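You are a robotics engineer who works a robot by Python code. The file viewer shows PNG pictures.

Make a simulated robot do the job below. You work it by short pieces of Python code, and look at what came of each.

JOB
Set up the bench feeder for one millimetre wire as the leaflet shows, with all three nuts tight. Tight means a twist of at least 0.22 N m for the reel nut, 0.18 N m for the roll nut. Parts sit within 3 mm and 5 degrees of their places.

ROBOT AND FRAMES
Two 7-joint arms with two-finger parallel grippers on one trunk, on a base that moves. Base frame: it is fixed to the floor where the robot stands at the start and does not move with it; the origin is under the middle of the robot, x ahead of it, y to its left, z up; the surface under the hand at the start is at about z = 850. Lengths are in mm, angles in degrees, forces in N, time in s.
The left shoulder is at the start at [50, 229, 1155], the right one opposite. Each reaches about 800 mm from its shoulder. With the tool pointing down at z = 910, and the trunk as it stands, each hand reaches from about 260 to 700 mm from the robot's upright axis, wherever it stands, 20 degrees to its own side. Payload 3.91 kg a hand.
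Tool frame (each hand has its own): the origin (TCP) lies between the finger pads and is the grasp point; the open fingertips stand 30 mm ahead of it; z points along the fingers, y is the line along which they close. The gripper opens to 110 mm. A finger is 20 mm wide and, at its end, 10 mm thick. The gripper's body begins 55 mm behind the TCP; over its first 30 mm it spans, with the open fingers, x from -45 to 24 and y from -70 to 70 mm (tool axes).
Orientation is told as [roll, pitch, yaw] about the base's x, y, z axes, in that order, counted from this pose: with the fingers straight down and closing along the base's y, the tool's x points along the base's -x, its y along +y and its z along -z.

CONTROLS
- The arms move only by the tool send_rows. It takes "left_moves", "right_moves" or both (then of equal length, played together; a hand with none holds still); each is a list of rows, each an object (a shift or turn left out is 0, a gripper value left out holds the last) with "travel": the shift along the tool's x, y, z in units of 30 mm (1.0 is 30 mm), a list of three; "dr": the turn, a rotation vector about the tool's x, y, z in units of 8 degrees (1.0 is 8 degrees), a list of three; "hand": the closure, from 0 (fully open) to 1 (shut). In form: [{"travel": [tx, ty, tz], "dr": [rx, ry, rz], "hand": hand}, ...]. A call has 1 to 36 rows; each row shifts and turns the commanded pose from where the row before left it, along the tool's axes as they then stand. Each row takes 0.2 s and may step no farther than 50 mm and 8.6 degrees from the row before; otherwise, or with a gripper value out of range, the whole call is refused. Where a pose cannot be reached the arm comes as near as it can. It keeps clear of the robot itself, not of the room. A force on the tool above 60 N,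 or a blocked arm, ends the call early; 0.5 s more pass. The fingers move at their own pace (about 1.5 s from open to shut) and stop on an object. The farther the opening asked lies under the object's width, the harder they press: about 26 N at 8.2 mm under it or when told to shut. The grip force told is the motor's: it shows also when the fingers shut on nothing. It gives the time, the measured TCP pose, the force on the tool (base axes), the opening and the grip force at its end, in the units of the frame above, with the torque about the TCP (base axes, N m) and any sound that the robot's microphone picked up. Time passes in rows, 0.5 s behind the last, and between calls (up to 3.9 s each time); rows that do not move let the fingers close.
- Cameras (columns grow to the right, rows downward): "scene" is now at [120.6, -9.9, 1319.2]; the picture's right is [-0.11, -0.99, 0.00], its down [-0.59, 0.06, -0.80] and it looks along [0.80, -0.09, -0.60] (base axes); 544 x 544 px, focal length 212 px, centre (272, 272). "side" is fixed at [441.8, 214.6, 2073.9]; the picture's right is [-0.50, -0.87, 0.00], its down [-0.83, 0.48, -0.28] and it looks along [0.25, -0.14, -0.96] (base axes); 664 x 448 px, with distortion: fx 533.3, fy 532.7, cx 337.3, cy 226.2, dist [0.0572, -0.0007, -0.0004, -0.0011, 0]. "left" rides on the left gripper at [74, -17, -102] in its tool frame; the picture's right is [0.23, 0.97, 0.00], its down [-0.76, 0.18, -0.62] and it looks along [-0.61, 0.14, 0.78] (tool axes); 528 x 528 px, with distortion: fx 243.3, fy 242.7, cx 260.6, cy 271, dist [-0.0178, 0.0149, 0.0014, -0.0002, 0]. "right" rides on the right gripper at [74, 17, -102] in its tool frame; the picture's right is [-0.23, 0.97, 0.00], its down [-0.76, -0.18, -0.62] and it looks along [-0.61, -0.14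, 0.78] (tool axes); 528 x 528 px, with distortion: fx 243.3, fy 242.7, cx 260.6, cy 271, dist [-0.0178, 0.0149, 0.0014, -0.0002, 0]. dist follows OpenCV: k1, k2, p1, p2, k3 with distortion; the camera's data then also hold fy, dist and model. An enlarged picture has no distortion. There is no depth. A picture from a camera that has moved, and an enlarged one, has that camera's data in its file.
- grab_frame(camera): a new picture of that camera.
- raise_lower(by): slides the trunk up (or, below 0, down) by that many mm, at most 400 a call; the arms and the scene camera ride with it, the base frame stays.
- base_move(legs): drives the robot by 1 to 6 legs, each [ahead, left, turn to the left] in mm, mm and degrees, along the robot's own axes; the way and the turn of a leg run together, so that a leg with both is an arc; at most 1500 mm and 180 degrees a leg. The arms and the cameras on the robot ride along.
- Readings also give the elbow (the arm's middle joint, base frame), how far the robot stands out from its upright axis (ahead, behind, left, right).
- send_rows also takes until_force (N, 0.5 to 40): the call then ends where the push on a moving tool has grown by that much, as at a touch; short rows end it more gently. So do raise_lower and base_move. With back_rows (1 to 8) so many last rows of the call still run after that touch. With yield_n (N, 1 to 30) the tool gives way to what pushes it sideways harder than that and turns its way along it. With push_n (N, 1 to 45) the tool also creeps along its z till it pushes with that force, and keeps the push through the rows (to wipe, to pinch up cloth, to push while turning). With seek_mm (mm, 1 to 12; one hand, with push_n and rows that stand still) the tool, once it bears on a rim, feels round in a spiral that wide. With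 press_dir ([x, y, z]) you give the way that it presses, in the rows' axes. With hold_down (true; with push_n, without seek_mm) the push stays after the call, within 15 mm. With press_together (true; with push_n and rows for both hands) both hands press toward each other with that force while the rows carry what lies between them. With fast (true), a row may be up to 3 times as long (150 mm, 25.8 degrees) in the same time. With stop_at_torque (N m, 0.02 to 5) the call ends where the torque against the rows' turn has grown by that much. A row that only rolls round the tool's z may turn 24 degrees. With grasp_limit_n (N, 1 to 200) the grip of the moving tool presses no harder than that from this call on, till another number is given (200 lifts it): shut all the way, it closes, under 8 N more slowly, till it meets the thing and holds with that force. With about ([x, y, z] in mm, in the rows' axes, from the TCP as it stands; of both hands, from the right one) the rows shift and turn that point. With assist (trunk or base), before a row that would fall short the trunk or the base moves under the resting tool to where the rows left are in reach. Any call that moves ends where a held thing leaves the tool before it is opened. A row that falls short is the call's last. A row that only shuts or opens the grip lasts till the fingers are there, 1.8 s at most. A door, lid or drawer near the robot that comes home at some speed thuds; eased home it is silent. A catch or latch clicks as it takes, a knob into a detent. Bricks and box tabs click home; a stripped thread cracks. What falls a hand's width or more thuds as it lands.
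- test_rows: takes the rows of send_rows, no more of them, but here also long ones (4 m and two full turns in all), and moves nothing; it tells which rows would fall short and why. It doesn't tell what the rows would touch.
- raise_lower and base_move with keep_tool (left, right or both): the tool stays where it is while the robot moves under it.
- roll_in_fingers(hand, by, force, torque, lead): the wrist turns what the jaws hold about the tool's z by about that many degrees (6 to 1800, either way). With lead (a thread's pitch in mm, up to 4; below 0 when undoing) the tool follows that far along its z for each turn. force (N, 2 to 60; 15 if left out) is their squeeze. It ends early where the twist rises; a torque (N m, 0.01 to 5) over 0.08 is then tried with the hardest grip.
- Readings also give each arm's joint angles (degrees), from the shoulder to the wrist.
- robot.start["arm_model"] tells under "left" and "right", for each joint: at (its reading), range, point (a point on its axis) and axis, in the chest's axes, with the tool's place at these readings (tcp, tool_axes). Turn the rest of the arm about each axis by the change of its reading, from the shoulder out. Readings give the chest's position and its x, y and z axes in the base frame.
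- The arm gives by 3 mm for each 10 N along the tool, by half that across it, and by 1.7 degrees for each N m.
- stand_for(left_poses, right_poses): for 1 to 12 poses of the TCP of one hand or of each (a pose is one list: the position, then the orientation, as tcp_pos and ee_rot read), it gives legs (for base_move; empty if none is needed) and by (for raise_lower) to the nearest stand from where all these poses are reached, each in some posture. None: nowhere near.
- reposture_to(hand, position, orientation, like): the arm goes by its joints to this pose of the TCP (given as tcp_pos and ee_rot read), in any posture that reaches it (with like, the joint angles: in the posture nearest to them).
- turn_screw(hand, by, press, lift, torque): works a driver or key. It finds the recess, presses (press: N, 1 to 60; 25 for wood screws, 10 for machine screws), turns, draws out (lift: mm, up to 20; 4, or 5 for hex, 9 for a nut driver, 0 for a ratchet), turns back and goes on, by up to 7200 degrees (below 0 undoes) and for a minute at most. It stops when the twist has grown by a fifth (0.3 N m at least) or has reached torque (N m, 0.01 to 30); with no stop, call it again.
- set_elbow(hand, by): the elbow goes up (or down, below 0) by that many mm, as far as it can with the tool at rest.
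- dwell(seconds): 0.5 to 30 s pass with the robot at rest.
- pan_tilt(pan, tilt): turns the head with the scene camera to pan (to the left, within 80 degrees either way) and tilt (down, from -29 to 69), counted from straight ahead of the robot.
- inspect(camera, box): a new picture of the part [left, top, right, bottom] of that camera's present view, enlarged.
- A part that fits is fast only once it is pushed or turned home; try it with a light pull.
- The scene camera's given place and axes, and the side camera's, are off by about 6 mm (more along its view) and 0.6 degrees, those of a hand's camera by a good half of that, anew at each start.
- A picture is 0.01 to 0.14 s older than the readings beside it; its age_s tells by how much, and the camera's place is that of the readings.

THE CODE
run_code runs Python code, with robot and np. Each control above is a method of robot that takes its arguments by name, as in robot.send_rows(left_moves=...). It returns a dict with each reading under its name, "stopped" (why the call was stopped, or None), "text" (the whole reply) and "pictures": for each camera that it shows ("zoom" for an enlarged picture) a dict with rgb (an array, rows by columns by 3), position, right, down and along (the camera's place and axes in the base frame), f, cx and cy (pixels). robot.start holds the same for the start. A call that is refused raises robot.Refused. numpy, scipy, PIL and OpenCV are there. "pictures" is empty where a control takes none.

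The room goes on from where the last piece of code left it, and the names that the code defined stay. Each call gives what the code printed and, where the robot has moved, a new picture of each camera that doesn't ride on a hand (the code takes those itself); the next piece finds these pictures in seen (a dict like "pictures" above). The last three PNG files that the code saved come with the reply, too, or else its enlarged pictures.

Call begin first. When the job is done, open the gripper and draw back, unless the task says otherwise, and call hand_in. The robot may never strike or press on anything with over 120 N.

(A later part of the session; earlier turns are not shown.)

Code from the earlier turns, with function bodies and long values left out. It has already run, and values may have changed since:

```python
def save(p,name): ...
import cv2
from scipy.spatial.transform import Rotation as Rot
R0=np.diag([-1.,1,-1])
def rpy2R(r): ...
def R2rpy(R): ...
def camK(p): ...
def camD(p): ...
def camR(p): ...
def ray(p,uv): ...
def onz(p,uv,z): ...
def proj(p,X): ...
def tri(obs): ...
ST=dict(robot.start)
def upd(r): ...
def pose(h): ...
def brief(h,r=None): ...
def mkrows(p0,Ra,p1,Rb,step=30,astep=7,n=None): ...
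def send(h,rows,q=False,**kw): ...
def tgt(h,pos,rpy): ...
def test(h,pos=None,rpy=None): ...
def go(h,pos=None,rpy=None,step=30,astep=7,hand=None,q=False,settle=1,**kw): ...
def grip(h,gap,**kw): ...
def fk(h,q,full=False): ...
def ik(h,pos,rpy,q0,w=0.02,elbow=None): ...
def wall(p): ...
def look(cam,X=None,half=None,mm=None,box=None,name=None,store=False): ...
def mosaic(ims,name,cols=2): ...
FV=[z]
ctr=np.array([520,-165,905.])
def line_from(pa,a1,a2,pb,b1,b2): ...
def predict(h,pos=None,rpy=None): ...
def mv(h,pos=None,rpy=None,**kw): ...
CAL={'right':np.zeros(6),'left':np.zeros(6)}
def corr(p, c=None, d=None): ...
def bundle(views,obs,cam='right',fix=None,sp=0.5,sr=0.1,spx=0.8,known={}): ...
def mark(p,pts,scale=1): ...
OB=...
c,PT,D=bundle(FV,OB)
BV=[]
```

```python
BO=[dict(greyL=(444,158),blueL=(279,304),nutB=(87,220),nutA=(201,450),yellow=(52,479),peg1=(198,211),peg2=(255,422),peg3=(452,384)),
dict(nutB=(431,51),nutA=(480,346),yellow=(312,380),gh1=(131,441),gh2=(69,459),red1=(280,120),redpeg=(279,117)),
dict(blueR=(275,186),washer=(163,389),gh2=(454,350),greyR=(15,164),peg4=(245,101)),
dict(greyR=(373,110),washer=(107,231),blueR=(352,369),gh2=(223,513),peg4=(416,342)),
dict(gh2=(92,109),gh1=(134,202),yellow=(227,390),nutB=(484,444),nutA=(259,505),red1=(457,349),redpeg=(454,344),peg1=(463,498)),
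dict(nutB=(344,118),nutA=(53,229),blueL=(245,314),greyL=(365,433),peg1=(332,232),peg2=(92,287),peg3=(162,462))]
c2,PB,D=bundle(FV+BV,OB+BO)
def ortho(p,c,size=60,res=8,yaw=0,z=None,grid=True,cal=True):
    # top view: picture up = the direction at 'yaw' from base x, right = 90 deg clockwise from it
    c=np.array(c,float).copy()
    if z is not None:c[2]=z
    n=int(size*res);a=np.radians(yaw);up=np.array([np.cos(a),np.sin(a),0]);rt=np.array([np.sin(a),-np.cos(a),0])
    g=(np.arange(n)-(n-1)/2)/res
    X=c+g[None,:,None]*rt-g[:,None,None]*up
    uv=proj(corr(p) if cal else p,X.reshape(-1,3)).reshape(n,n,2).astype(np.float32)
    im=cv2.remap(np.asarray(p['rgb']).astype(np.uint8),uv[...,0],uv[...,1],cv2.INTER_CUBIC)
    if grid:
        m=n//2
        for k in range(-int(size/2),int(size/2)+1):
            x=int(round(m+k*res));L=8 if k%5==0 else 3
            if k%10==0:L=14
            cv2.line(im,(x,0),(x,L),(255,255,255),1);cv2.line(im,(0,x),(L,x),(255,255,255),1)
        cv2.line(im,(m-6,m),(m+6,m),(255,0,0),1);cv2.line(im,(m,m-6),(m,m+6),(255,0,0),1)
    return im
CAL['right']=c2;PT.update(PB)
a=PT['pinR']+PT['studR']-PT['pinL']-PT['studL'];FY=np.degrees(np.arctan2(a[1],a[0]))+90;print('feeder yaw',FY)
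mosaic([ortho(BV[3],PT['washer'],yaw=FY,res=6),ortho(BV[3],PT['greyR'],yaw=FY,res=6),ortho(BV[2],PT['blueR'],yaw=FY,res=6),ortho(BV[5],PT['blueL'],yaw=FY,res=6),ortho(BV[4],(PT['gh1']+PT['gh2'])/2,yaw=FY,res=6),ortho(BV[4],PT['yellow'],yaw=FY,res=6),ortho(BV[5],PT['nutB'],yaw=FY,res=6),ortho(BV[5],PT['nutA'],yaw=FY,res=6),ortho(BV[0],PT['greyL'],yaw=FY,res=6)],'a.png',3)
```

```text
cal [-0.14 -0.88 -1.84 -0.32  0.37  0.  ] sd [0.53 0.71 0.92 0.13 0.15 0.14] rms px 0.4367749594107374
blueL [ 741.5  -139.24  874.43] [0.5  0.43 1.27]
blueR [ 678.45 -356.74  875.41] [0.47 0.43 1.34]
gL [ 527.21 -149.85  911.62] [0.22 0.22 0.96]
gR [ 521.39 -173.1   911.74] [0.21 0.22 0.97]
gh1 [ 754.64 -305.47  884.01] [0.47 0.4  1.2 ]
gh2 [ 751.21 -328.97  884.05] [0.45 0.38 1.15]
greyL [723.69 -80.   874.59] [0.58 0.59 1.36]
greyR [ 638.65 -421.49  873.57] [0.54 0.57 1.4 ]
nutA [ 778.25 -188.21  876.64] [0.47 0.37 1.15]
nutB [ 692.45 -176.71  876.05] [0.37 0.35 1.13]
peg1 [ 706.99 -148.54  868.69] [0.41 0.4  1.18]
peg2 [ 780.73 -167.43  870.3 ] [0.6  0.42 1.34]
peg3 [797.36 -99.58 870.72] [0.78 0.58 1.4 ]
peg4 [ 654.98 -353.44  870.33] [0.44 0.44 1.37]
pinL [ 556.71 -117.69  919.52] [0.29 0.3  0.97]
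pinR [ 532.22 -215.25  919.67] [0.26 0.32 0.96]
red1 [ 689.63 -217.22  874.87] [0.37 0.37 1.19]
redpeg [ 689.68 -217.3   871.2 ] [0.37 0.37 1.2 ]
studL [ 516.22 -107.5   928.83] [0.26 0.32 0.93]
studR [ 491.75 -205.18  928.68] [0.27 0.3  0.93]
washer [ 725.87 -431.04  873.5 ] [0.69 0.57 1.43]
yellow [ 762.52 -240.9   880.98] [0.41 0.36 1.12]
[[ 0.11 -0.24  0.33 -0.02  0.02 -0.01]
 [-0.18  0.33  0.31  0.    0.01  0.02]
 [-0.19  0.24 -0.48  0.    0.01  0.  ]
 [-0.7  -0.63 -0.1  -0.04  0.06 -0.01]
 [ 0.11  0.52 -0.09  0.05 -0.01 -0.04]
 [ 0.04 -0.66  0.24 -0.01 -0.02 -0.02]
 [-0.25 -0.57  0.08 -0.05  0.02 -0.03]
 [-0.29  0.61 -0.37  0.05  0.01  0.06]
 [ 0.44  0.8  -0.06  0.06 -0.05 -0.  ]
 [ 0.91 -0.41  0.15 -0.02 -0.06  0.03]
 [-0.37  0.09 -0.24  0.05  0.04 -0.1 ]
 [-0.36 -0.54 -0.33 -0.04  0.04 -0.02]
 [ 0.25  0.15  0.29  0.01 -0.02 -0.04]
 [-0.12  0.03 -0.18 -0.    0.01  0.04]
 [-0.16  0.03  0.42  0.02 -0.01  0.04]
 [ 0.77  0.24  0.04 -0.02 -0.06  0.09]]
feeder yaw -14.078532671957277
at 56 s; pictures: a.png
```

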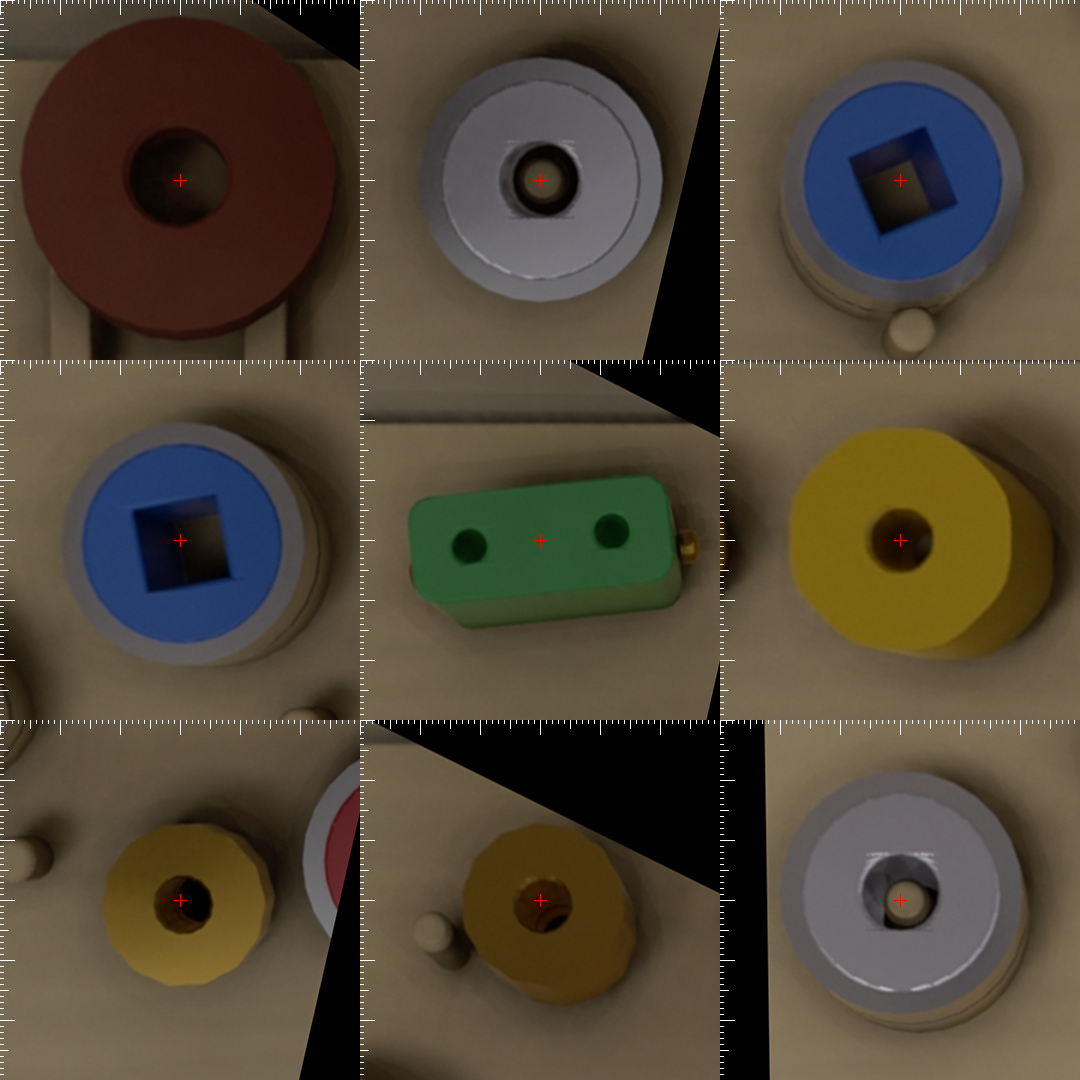

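```python
def refit(v,d): 
    q=corr(v,CAL['right'],d);q['cam']='done';return q
FVc=[refit(v,d) for v,d in zip(FV,D[:10])];BVc=[refit(v,d) for v,d in zip(BV,D[10:])]
print('deck corner',tri([(FVc[0],(78,491)),(FVc[3],(44,500)),(FVc[9],(82,417))]))
print('board corner',onz(BVc[5],(477,470),856),onz(BVc[5],(477,470),858))
print('peg1 foot',[onz(BVc[0],(199,202),z) for z in(854,856,858,860)],PT['peg1'])
print('peg3 foot',[onz(BVc[0],(449,373),z) for z in(854,856,858,860)],PT['peg3'])
mosaic([ortho(FVc[7],PT['studR'],z=914,size=40,res=10,yaw=FY),ortho(FVc[1],PT['studL'],z=914,size=40,res=10,yaw=FY),ortho(FVc[8],PT['studR'],z=914,size=40,res=10,yaw=FY),ortho(FVc[8],PT['studL'],z=914,size=40,res=10,yaw=FY)],'a.png',2)
mv('right',[600,0,1040],[0,0,-14],settle=3)
SV=[look('right',[570,33,935],mm=45)]
mv('right',[580,10,1040],[0,0,60],settle=3)
SV.append(look('right',[570,33,935],mm=45))
mv('right',[570,40,1040],[0,0,-90],settle=3)
SV.append(look('right',[570,33,935],mm=45))
mv('right',[600,-100,1040],[0,0,-14],settle=3)
SV.append(look('scene',[570,33,930],mm=45))
mosaic(SV,'b.png')
print(ST['right_joint angles'],ST['right_elbow'],wall(ST['right_elbow']))
```

```text
deck corner (array([ 572.28, -282.68,  896.9 ]), [np.float64(0.3382892846586577), np.float64(0.3243025794042317), np.float64(0.579058346918053)])
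board corner [692.38 -29.12 856.  ] [692.42 -30.84 858.  ]
peg1 foot [array([ 708.33, -150.14,  854.  ]), array([ 707.83, -149.73,  856.  ]), array([ 707.32, -149.31,  858.  ]), array([ 706.82, -148.89,  860.  ])] [ 706.99 -148.54  868.69]
peg3 foot [array([803.92, -98.88, 854.  ]), array([802.57, -98.92, 856.  ]), array([801.22, -98.96, 858.  ]), array([799.86, -99.  , 860.  ])] [797.36 -99.58 870.72]
R t=59.7 pos [ 598.6    1.5 1039.3] rot [ -0.2  -0.1 -14. ] F [-0.2  0.6 -0.4] T [-0.03  0.01  0.  ] gap 110.3 gf 0.1 | stop: None
R t=62.6 pos [ 581.3    8.3 1040.9] rot [ 0.1  0.  60. ] F [ 1.3 -0.1  0.5] T [-0.02  0.01  0.05] gap 110.3 gf 0.0 | stop: None
R t=67.7 pos [ 570.2   41.1 1040.4] rot [ -0.1   0.  -90. ] F [0.2 0.2 1.1] T [-0.03  0.   -0.01] gap 110.3 gf 0.1 | stop: None
R t=70.6 pos [ 598.6 -100.7 1040. ] rot [  0.1  -0.1 -14.2] F [ 0.   1.1 -0.3] T [-0.01 -0.01 -0.01] gap 110.3 gf 0.1 | stop: None
[129.3, 51.6, -123.7, 112.0, 111.3, -80.4, 65.6] [398.8, -323.0, 1273.6] 193.0640776699029
at 71 s; pictures: scene, side, a.png, b.png
```

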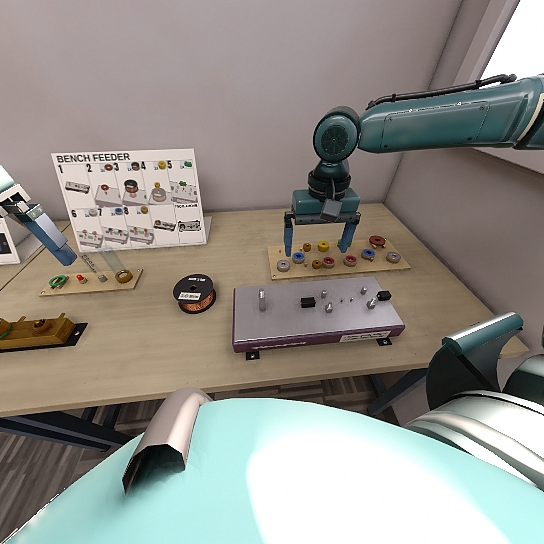

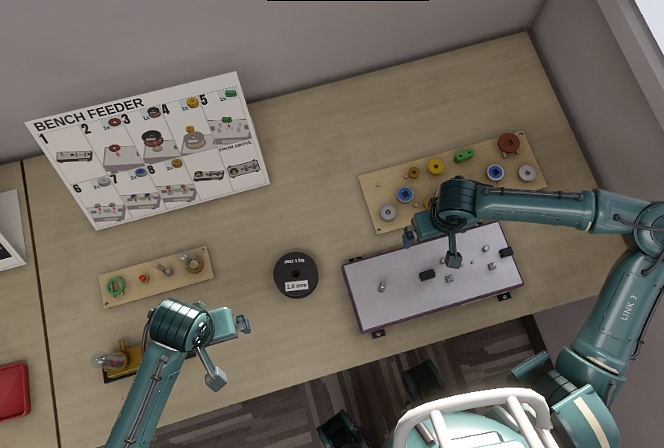

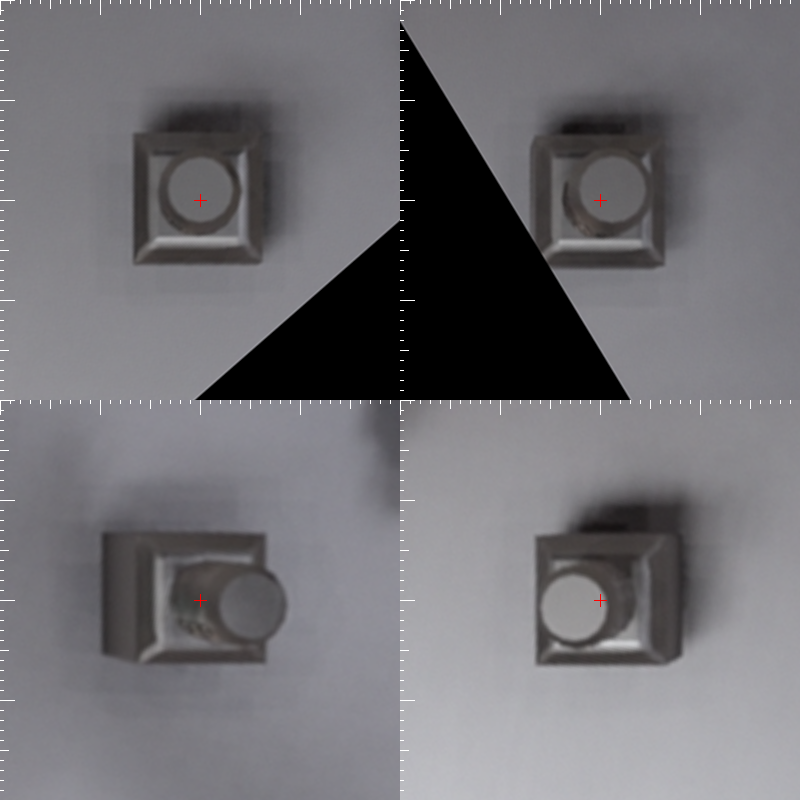

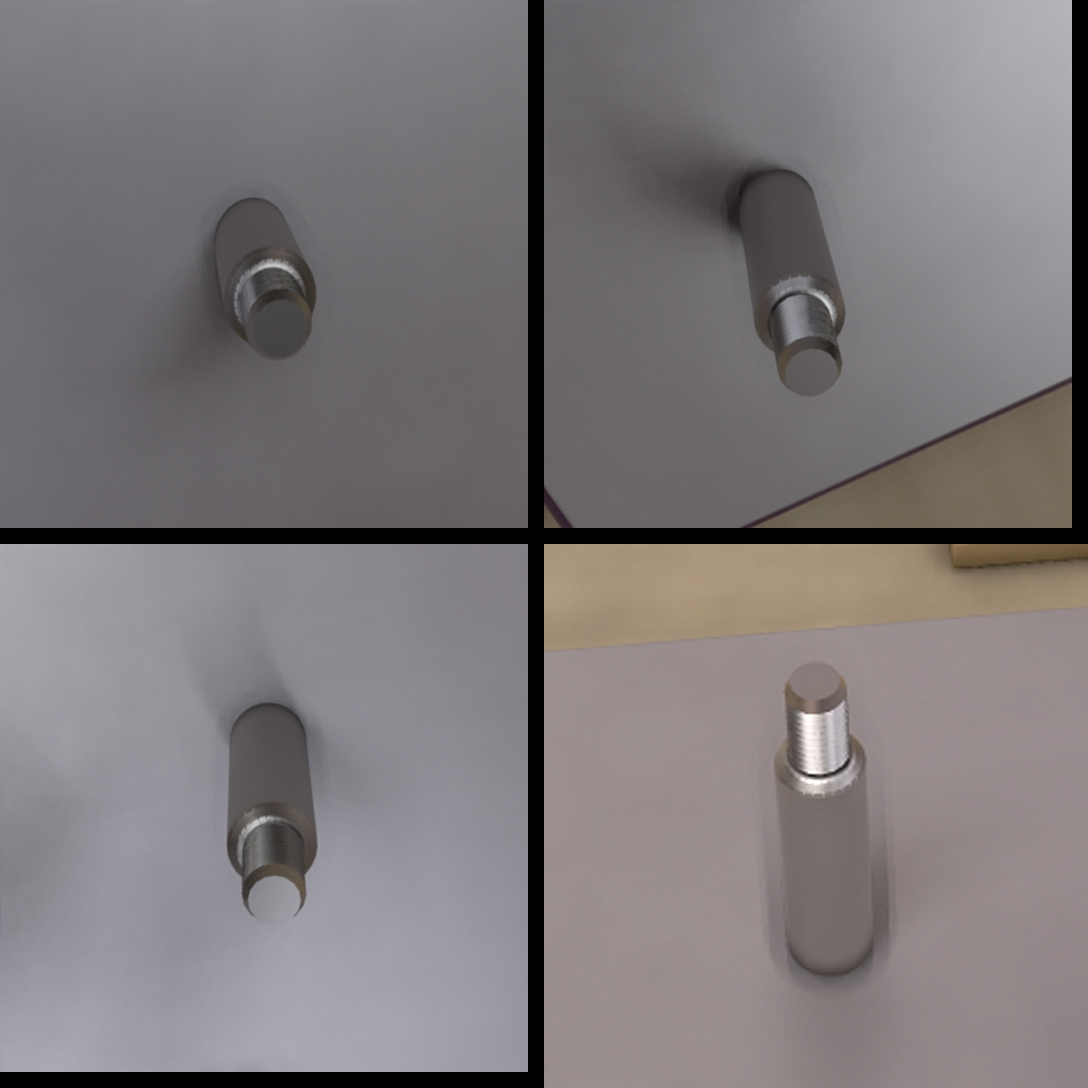

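```python
X,e=tri([(corr(SV[0]),(279,329)),(corr(SV[1]),(266,372)),(corr(SV[2]),(274,355))]);print(X,e);PT['spindle']=X
def heights(p,X,uvs):
    out=[]
    for uv in uvs:
        o,d=ray(corr(p),uv);t=np.dot(X[:2]-o[:2],d[:2])/np.dot(d[:2],d[:2]);out.append((o+t*d)[2])
    return np.array(out)
print('shoulder, foot',heights(SV[2],X,[(272,303),(268,200)]))
mv('right',[520,-30,960],[0,0,FY],hand=1.0,settle=6)
F1=look('right',box=[200,170,330,300],name='a.png')
r=go('right',[520,-30,920],step=3,settle=0,until_force=3)
r=upd(robot.dwell(seconds=0.6));brief('right')
F2=look('scene',[520,-30,910],mm=40,name='b.png')
go('right',[None,None,960])
```

```text
[572.2   33.3  970.94] [np.float64(0.4531815426988529), np.float64(0.37528253185031946), np.float64(0.09128103218063331)]
shoulder, foot [952.29 904.9 ]
R t=72.9 pos [519.5 -29.6 962.7] rot [ -0.2  -0.2 -14. ] F [-0.5 -0.4  0.2] T [-0.03 -0.02  0.04] gap 0.0 gf 17.9 | stop: None
R t=76.0 pos [520.5 -30.2 930.6] rot [ -0.2  -0.2 -13.9] F [ 0.3 -0.1  0.6] T [-0.03  0.01 -0.02] gap 0.0 gf 18.2 | stop: stopped in row 13 (right hand): the force on the tool changed by as much as was asked; the commanded pose now lies on the row's line, as far along as the tool got
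R t=76.6 pos [520.5 -30.2 930.6] rot [ -0.2  -0.2 -14. ] F [ 0.8 -0.3 -0.6] T [0.03 0.   0.  ] gap 0.0 gf 18.3 | stop: None
R t=77.3 pos [522.  -30.7 960.3] rot [ -0.1  -0.2 -13.9] F [ 0.9 -0.6  0.1] T [-0.03  0.02  0.03] gap 0.0 gf 18.4 | stop: None
at 77 s; pictures: scene, side, a.png, b.png
```

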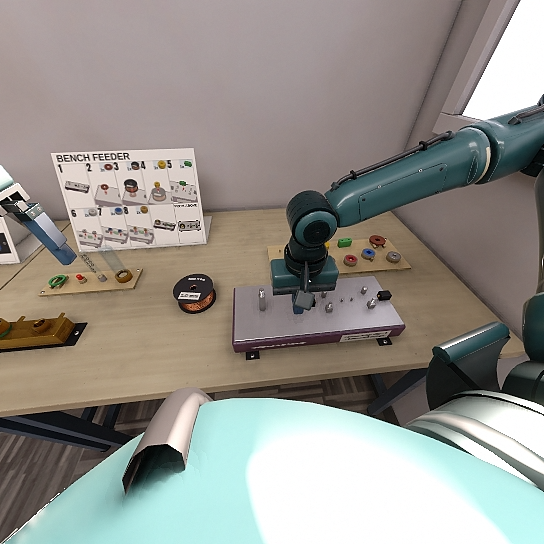

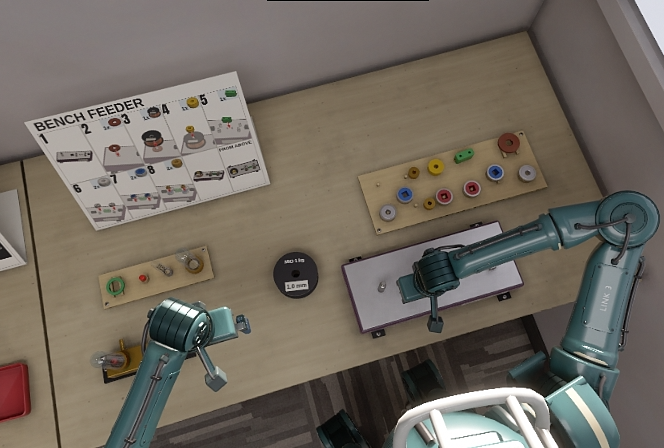

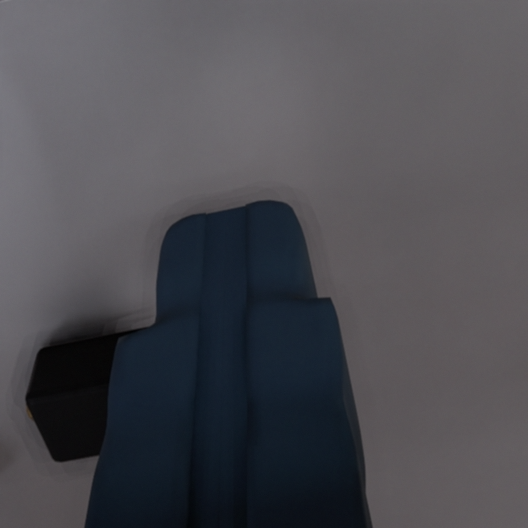

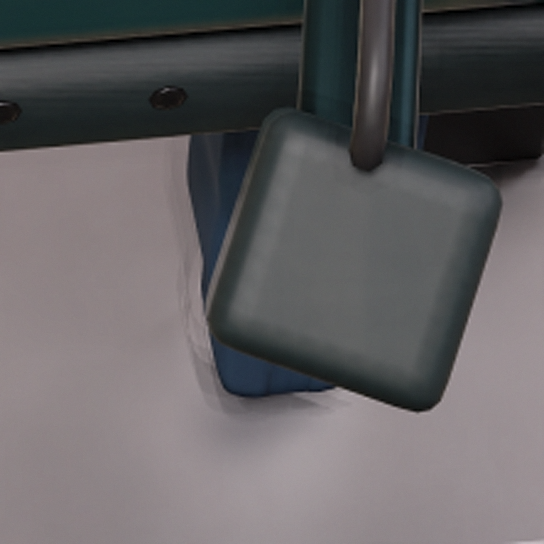

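```python
mv('right',[690,-300,990],[0,0,FY],hand=1-66/110)
r=upd(robot.base_move(legs=[[20,-55,0]])); brief('right');print(ST['robot x, y, heading'],ST['chest position'])
mv('right',[726,-431,940],[0,0,FY],settle=3);print(ST['right_joint angles'],ST['right_elbow'],wall(ST['right_elbow']))
W1=look('right',PT['washer'],mm=50,name='a.png')
W2=look('scene',PT['washer'],mm=45,name='b.png')
mosaic([ortho(W1,PT['washer'],size=80,res=7,yaw=FY)],'c.png',1)
```

```text
R t=79.9 pos [ 688.1 -300.6  987.9] rot [  0.1   0.  -14.1] F [-0.7 -0.4 -0.8] T [-0.01  0.01  0.01] gap 65.3 gf 0.0 | stop: None
R t=81.4 pos [ 709.9 -356.5  987.2] rot [  0.1  -0.1 -14.1] F [ 0.3 -0.5 -1.2] T [ 0.02  0.   -0.01] gap 65.3 gf 0.1 | stop: None
[200.8, 81.9, -0.3] [203.8, 82.9, 1151.1]
R t=82.6 pos [ 724.4 -431.8  941.5] rot [  0.1  -0.1 -14.1] F [ 0.  -0.6  0.4] T [-0.02  0.   -0.01] gap 65.3 gf 0.2 | stop: None
[104.0, 57.5, -120.2, 58.5, 106.3, -78.5, 11.3] [430.8, -398.9, 1183.0] 126.98640776699031
at 83 s; pictures: scene, side, a.png, b.png, c.png
```

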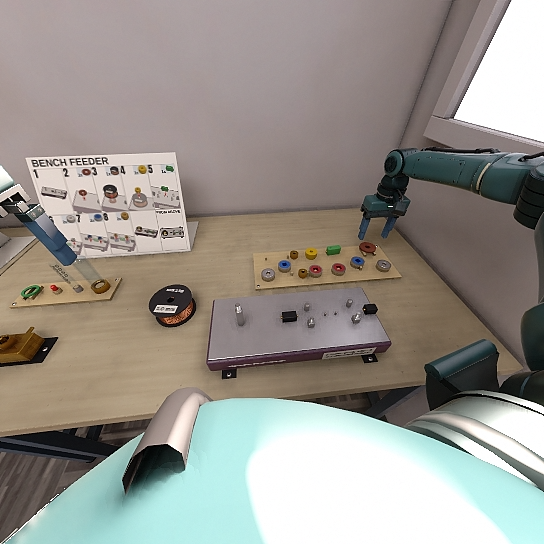

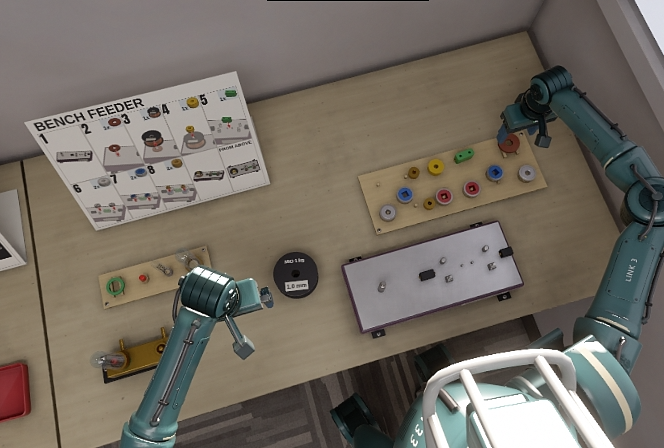

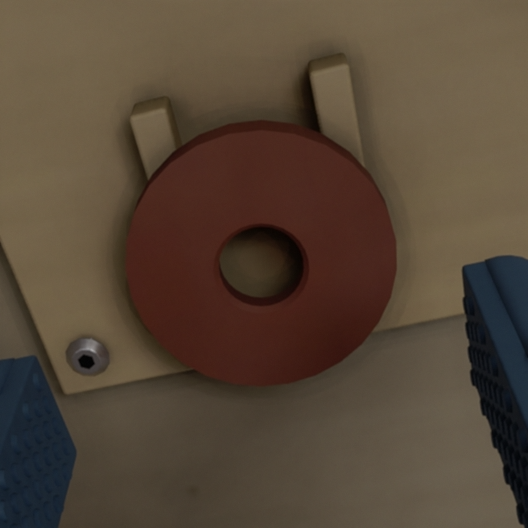

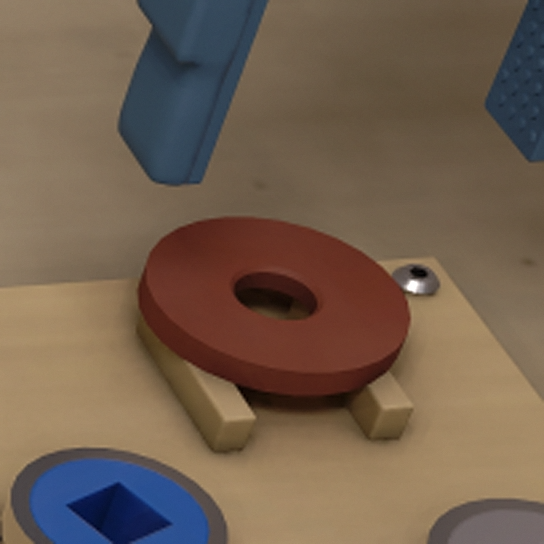

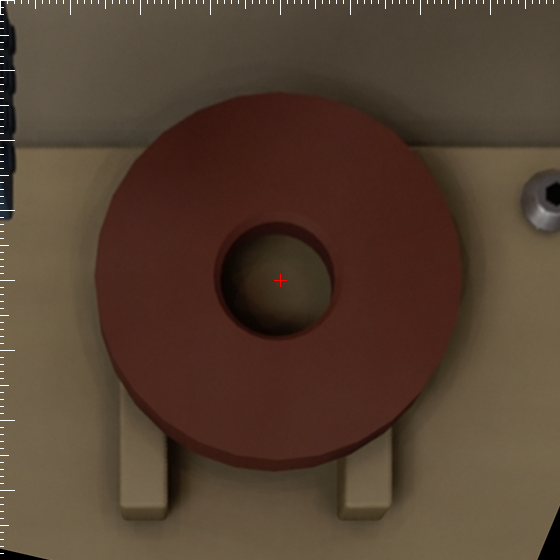

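```python
def fine(h,pos,rpy,tol=0.9,n=2,**kw):
    for i in range(n):
        r=go(h,pos,rpy,q=True,settle=2,**kw)
        p0,Ra,p1,Rb=tgt(h,pos,rpy)
        if r['stopped'] or np.linalg.norm(p0-p1)<tol: break
    brief(h);return r
def toolview(p):
    q=corr(p);t,R=p['tcp'];M=R0@R.T
    q.update(position=M@(q['position']-t),right=M@q['right'],down=M@q['down'],along=M@q['along'],cam='done');q.pop('tcp');return q
def handpic(h,c=(0,0,-22),mm=35):
    t,R=pose(h);return look(h,t+R@R0@np.array(c,float),mm=mm)
fine('right',[726.5,-431,915],[0,0,FY],step=10)
r=go('right',[726.5,-431,896.5],[0,0,FY],step=4,until_force=5)
p=handpic('right',mm=45);save(p,'a.png')
if not r['stopped']:
    send('right',[{'hand':1.0},{},{},{}],grasp_limit_n=15)
    p=handpic('right',mm=45);save(p,'b.png')
    go('right',[None,None,930],step=8)
    p=handpic('right',mm=45);mosaic([ortho(toolview(p),[0,0,-23],size=70,res=8),look('scene',pose('right')[0]-[0,0,25],mm=45)],'c.png')
```

```text
R t=84.4 pos [ 727.3 -430.2  913.1] rot [  0.1  -0.1 -14.1] F [ 0.9 -0.2 -0.2] T [ 0.03 -0.02 -0.02] gap 65.3 gf 0.2 | stop: None
R t=85.8 pos [ 727.9 -431.8  896.2] rot [ -0.3   0.4 -14. ] F [-0.2 -0.4  0.2] T [0.01 0.01 0.02] gap 65.3 gf 0.0 | stop: None
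R t=87.6 pos [ 725.4 -432.1  896.3] rot [ -0.3   0.4 -14.1] F [-0.6  0.3  0.6] T [ 0.01 -0.05  0.02] gap 51.1 gf 14.9 | stop: None
R t=89.0 pos [ 726.8 -431.9  930.2] rot [ -0.3   0.4 -14.1] F [0.2 0.5 0.9] T [ 0.02  0.03 -0.01] gap 51.1 gf 14.8 | stop: None
at 89 s; pictures: scene, side, a.png, b.png, c.png
```

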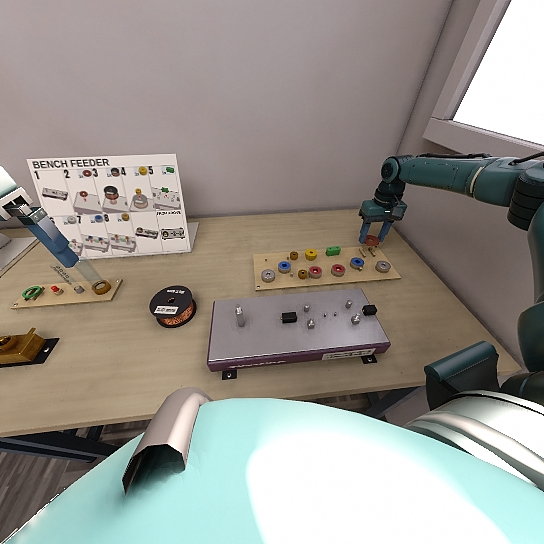

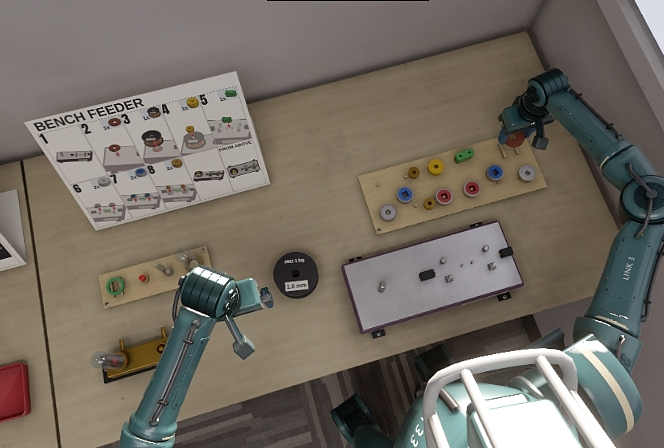

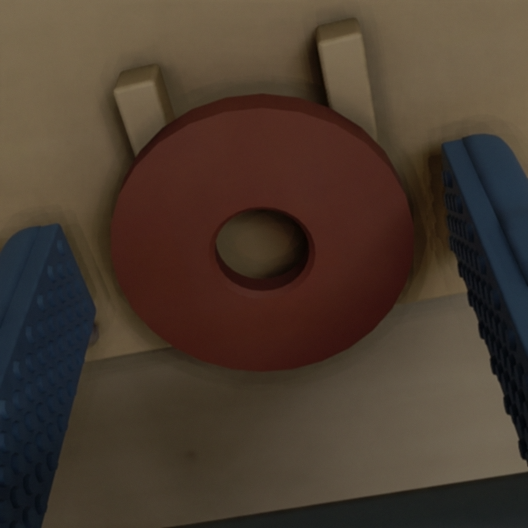

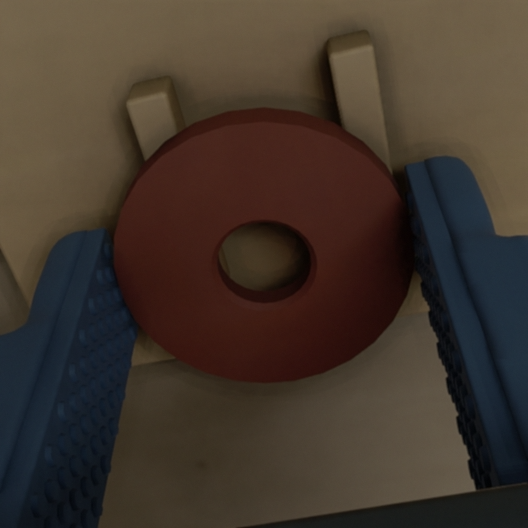

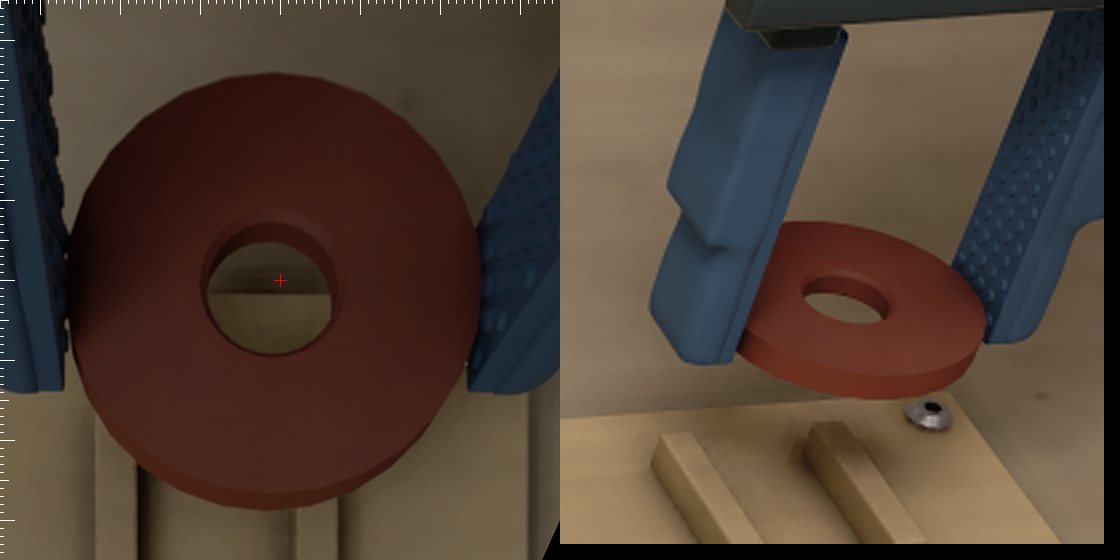

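```python
mv('right',[720,-300,1030],[0,0,FY])
mv('right',[PT['spindle'][0],PT['spindle'][1]-0.9,1030],[0,0,FY])
fine('right',[PT['spindle'][0],PT['spindle'][1]-0.9,1002],[0,0,FY],step=8)
p=handpic('right',mm=35);save(p,'a.png')
t=pose('right')[0]
mosaic([ortho(toolview(p),[0,0,-23],size=40,res=12),ortho(toolview(p),[0,0,971-t[2]],size=40,res=12)],'b.png')
s=look('scene',t-[0,0,35],mm=40,name='c.png')
```

```text
R t=90.8 pos [ 718.7 -301.1 1031.1] rot [  0.1   0.1 -14. ] F [-0.6  1.7 -0.2] T [0.   0.04 0.01] gap 51.1 gf 15.2 | stop: None
R t=94.0 pos [ 571.2   35.2 1028.1] rot [ -0.2   0.  -14.1] F [-0.5 -0.2 -0.7] T [-0.01  0.01  0.01] gap 51.1 gf 14.7 | stop: None
R t=96.1 pos [ 571.6   33.3 1003.5] rot [  0.4  -0.1 -14.1] F [-0.5  0.8  0.2] T [0.02 0.01 0.  ] gap 51.1 gf 15.2 | stop: None
at 96 s; pictures: scene, side, a.png, b.png, c.png
```

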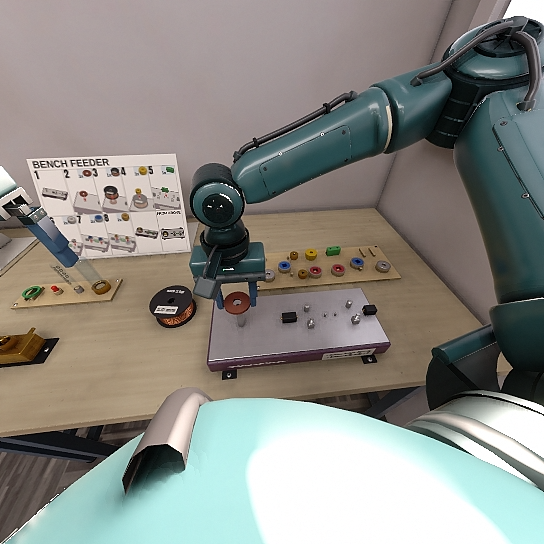

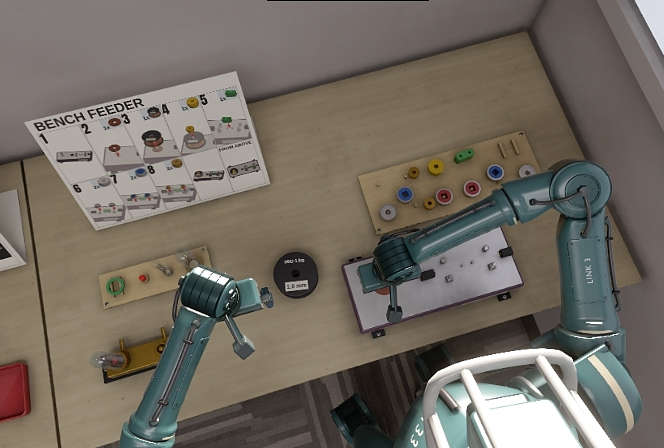

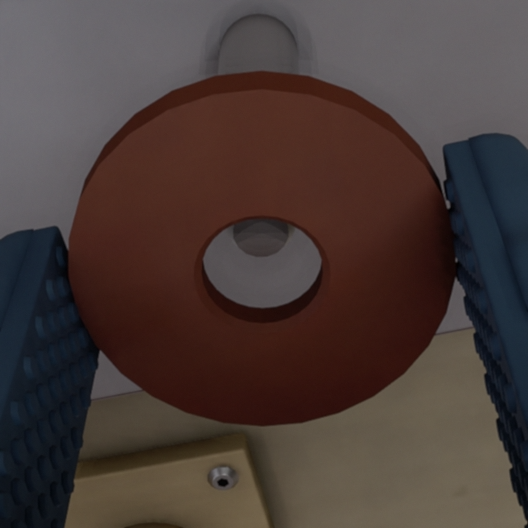

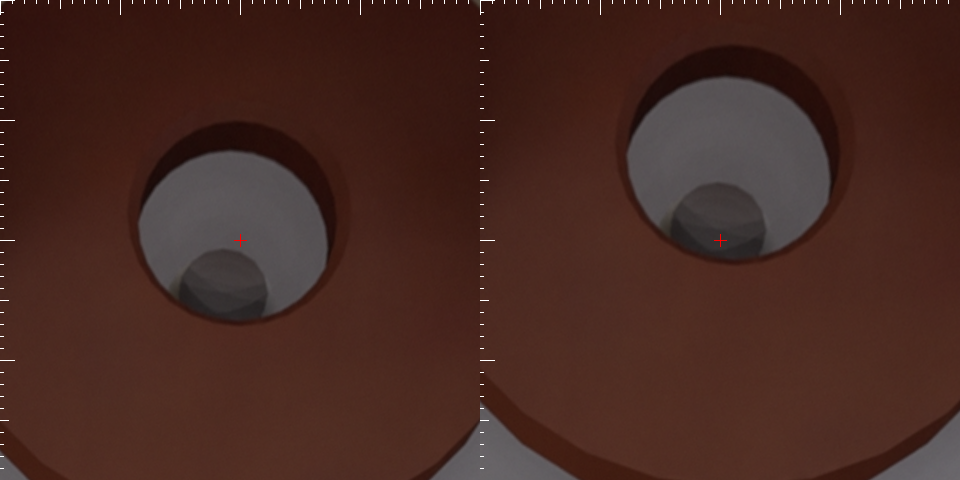

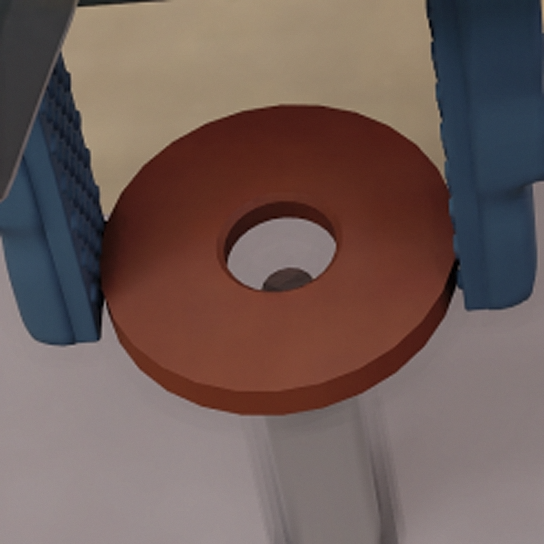

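```python
A=[]
for v in FV+BV+SV[:3]+[W1,p]:
    t,R=v['tcp'];A.append(np.concatenate([R.T@(v['position']-t),np.degrees(Rot.from_matrix(R.T@camR(v)).as_rotvec())]))
A=np.array(A);print(A);print(A.mean(0),A.std(0))
for i in range(3):
    r=robot.grab_frame(camera='right');print(r['pictures']['right']['position'],r.keys())
```

```text
[[  74.66   17.74 -100.99  -27.47  -34.46   98.68]
 [  74.25   15.81 -101.8   -27.54  -34.45   98.87]
 [  73.95   17.82 -102.88  -27.38  -34.66   98.75]
 [  73.5    18.62 -101.74  -27.46  -34.6    98.81]
 [  75.09   16.54 -103.1   -27.4   -34.53   98.65]
 [  73.82   17.69 -101.66  -27.25  -34.51   98.9 ]
 [  72.66   16.42 -100.29  -27.29  -34.59   98.86]
 [  74.91   15.74 -101.34  -27.34  -34.55   98.99]
 [  74.96   15.27 -102.84  -27.33  -34.47   98.67]
 [  75.98   17.09 -102.12  -27.47  -34.6    98.64]
 [  74.67   18.93 -102.14  -27.48  -34.59   98.78]
 [  74.14   17.81 -102.24  -27.62  -34.54   98.69]
 [  75.23   16.22 -102.24  -27.43  -34.55   98.76]
 [  74.25   17.77 -101.56  -27.2   -34.48   98.82]
 [  72.82   16.26  -99.22  -27.38  -34.52   98.74]
 [  74.52   17.53 -101.74  -27.5   -34.52   98.82]
 [  74.78   16.72 -102.19  -27.45  -34.52   98.86]
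 [  72.8    17.27 -102.37  -27.5   -34.44   98.71]
 [  73.2    16.22 -101.23  -27.35  -34.54   98.65]
 [  73.64   17.41 -102.1   -27.39  -34.39   98.7 ]
 [  72.62   17.59 -102.41  -27.28  -34.59   98.67]]
[  74.12   17.07 -101.82  -27.4   -34.53   98.76] [0.91 0.94 0.86 0.1  0.06 0.09]
[ 505.1   67.4 1105.9] dict_keys(['stopped', 'text', 'taken', 'pictures'])
[ 505.1   67.4 1105.9] dict_keys(['stopped', 'text', 'taken', 'pictures'])
[ 505.1   67.4 1105.9] dict_keys(['stopped', 'text', 'taken', 'pictures'])
at 96 s; pictures: none, as the robot has not moved
```

```python
MOUNT={'right':(np.array([74.1,17.05,-101.9]),Rot.from_rotvec(np.radians(A.mean(0)[3:])).as_matrix())}
def toolview(p):
    m,Rm=MOUNT[p['cam']];q=dict(p);Rc=R0@Rm
    q.update(position=R0@m,right=Rc[:,0],down=Rc[:,1],along=Rc[:,2]);q=corr(q);q['cam']='done';q.pop('tcp');return q
def best(p):
    m,Rm=MOUNT[p['cam']];t,R=p['tcp'];U,_,Vt=np.linalg.svd(camR(p)@Rm.T*0.5+R*0.5);R2=U@Vt
    return 0.35*t+0.65*(p['position']-R2@m),R2
def rel(h,d=(0,0,0),dyaw=0,tool=False,step=10,settle=2,**kw):
    p0,Ra=pose(h);d=np.array(d,float)
    if tool: d=Ra@R0@d
    Rb=Rot.from_euler('z',dyaw,degrees=True).as_matrix()@Ra
    return send(h,mkrows(p0,Ra,p0+d,Rb,step)+[{}]*settle,**kw)
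t,R=best(p);print(t,R2rpy(R))
mosaic([ortho(toolview(p),[0,0,-23],size=40,res=12),ortho(toolview(p),[0,0,971-t[2]],size=40,res=12)],'b.png')
```

```text
[ 572.58   33.36 1003.83] [  0.33  -0.08 -14.07]
at 96 s; pictures: b.png
```

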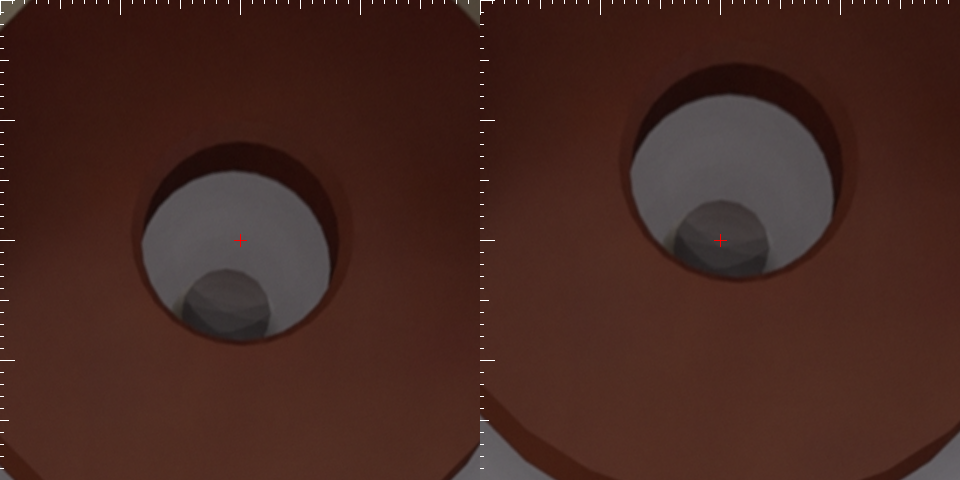

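```python
rel('right',[-0.8,0,0],tool=True)
r=rel('right',[0,0,-16],step=4,until_force=4)
p=handpic('right',mm=35);t,R=best(p);print(t)
a=ortho(toolview(p),[0,0,-23],size=40,res=12)
if not r['stopped']:
    r=rel('right',[0,0,-20],step=2,until_force=4)
p=handpic('right',mm=35);t,R=best(p);print(t)
mosaic([a,ortho(toolview(p),[0,0,-23],size=40,res=12)],'b.png')
s=look('scene',t-[0,0,35],mm=40,name='c.png')
```

```text
R t=96.8 pos [ 571.8   33.6 1003.7] rot [  0.4  -0.1 -14.1] F [ 0.1  0.1 -0.2] T [-0.02  0.02  0.01] gap 51.1 gf 14.9 | stop: None
R t=98.2 pos [570.5  33.5 987.8] rot [  0.4  -0.1 -14.1] F [-0.2 -0.5 -0.1] T [-0.01  0.    0.01] gap 51.1 gf 15.0 | stop: None
[571.9   33.53 987.42]
R t=100.8 pos [571.9  32.4 968.2] rot [  0.4  -0.1 -14.1] F [-0.1  0.2 -0.3] T [-0.04  0.03  0.02] gap 51.1 gf 15.1 | stop: None
[572.26  33.67 968.05]
at 101 s; pictures: scene, side, b.png, c.png
```

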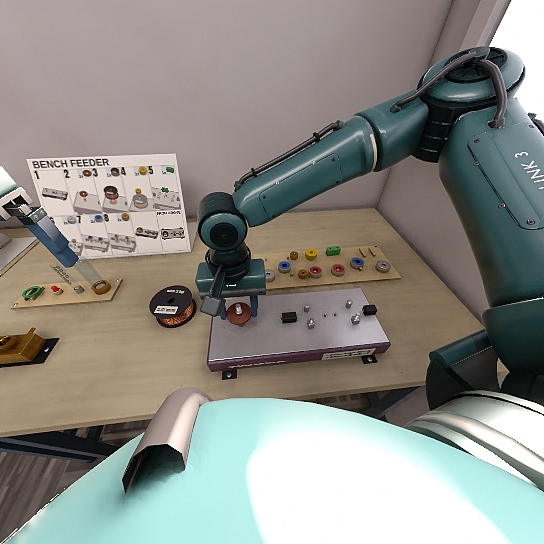

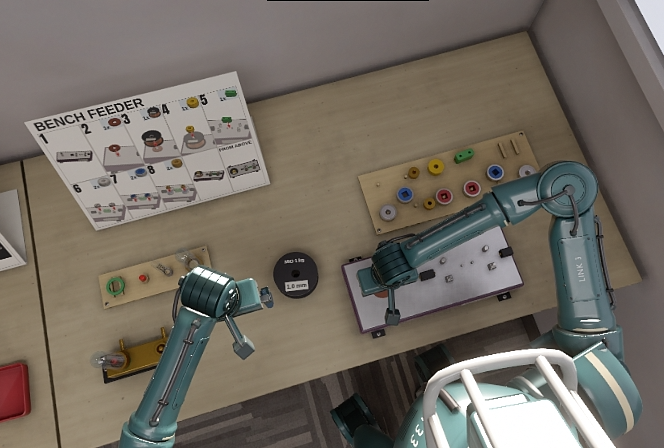

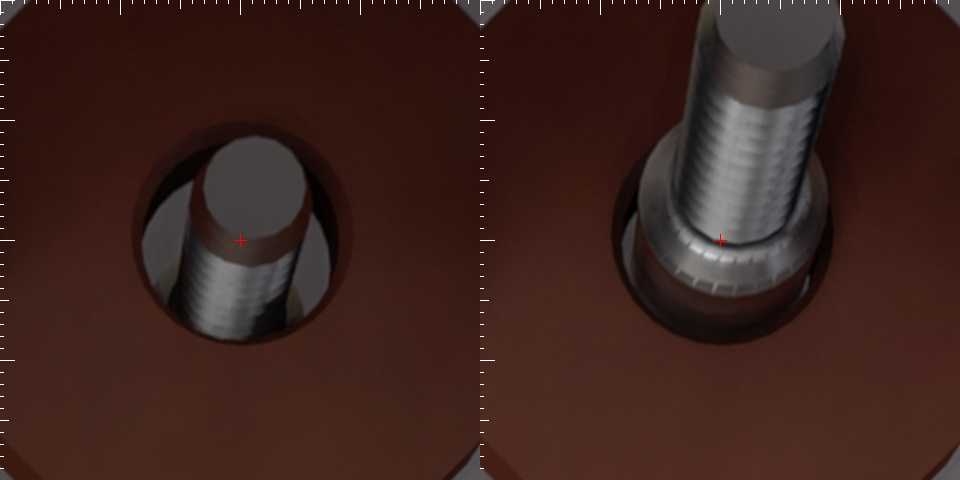

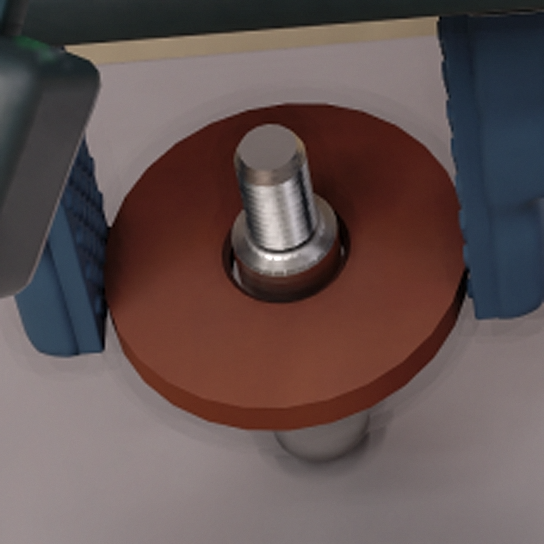

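```python
r=rel('right',[0,0,-33],step=5,until_force=4)
r=rel('right',[0,0,-8],step=1,until_force=3)
p=handpic('right',mm=45);t,R=best(p);print(t);save(p,'a.png')
if t[2]<932:
    grip('right',62)
    rel('right',[0,0,85],step=15)
    s=look('scene',[572,33,925],mm=55,name='c.png')
```

```text
R t=102.8 pos [571.7  33.2 934.9] rot [  0.4  -0.1 -14.1] F [ 0.7 -0.1 -0.1] T [ 0.01 -0.01  0.02] gap 51.1 gf 14.9 | stop: None
R t=104.9 pos [572.2  33.4 931.2] rot [  0.3  -0.1 -14.1] F [-0.7  0.   1.2] T [ 0.    0.03 -0.04] gap 51.1 gf 14.7 | stop: stopped in row 8 (right hand): the force on the tool changed by as much as was asked; the commanded pose now lies on the row's line, as far along as the tool got
[573.1   33.01 931.12]
R t=105.9 pos [572.2  33.3 931.2] rot [  0.3  -0.1 -14.1] F [ 0.  -0.4 -0.7] T [-0.02  0.01 -0.02] gap 62.6 gf 0.0 | stop: None
R t=107.6 pos [ 573.    34.4 1013.8] rot [  0.3  -0.1 -14.1] F [ 0.4  0.1 -0.7] T [-0.01 -0.02  0.01] gap 62.6 gf 0.1 | stop: None
at 108 s; pictures: scene, side, a.png, c.png
```

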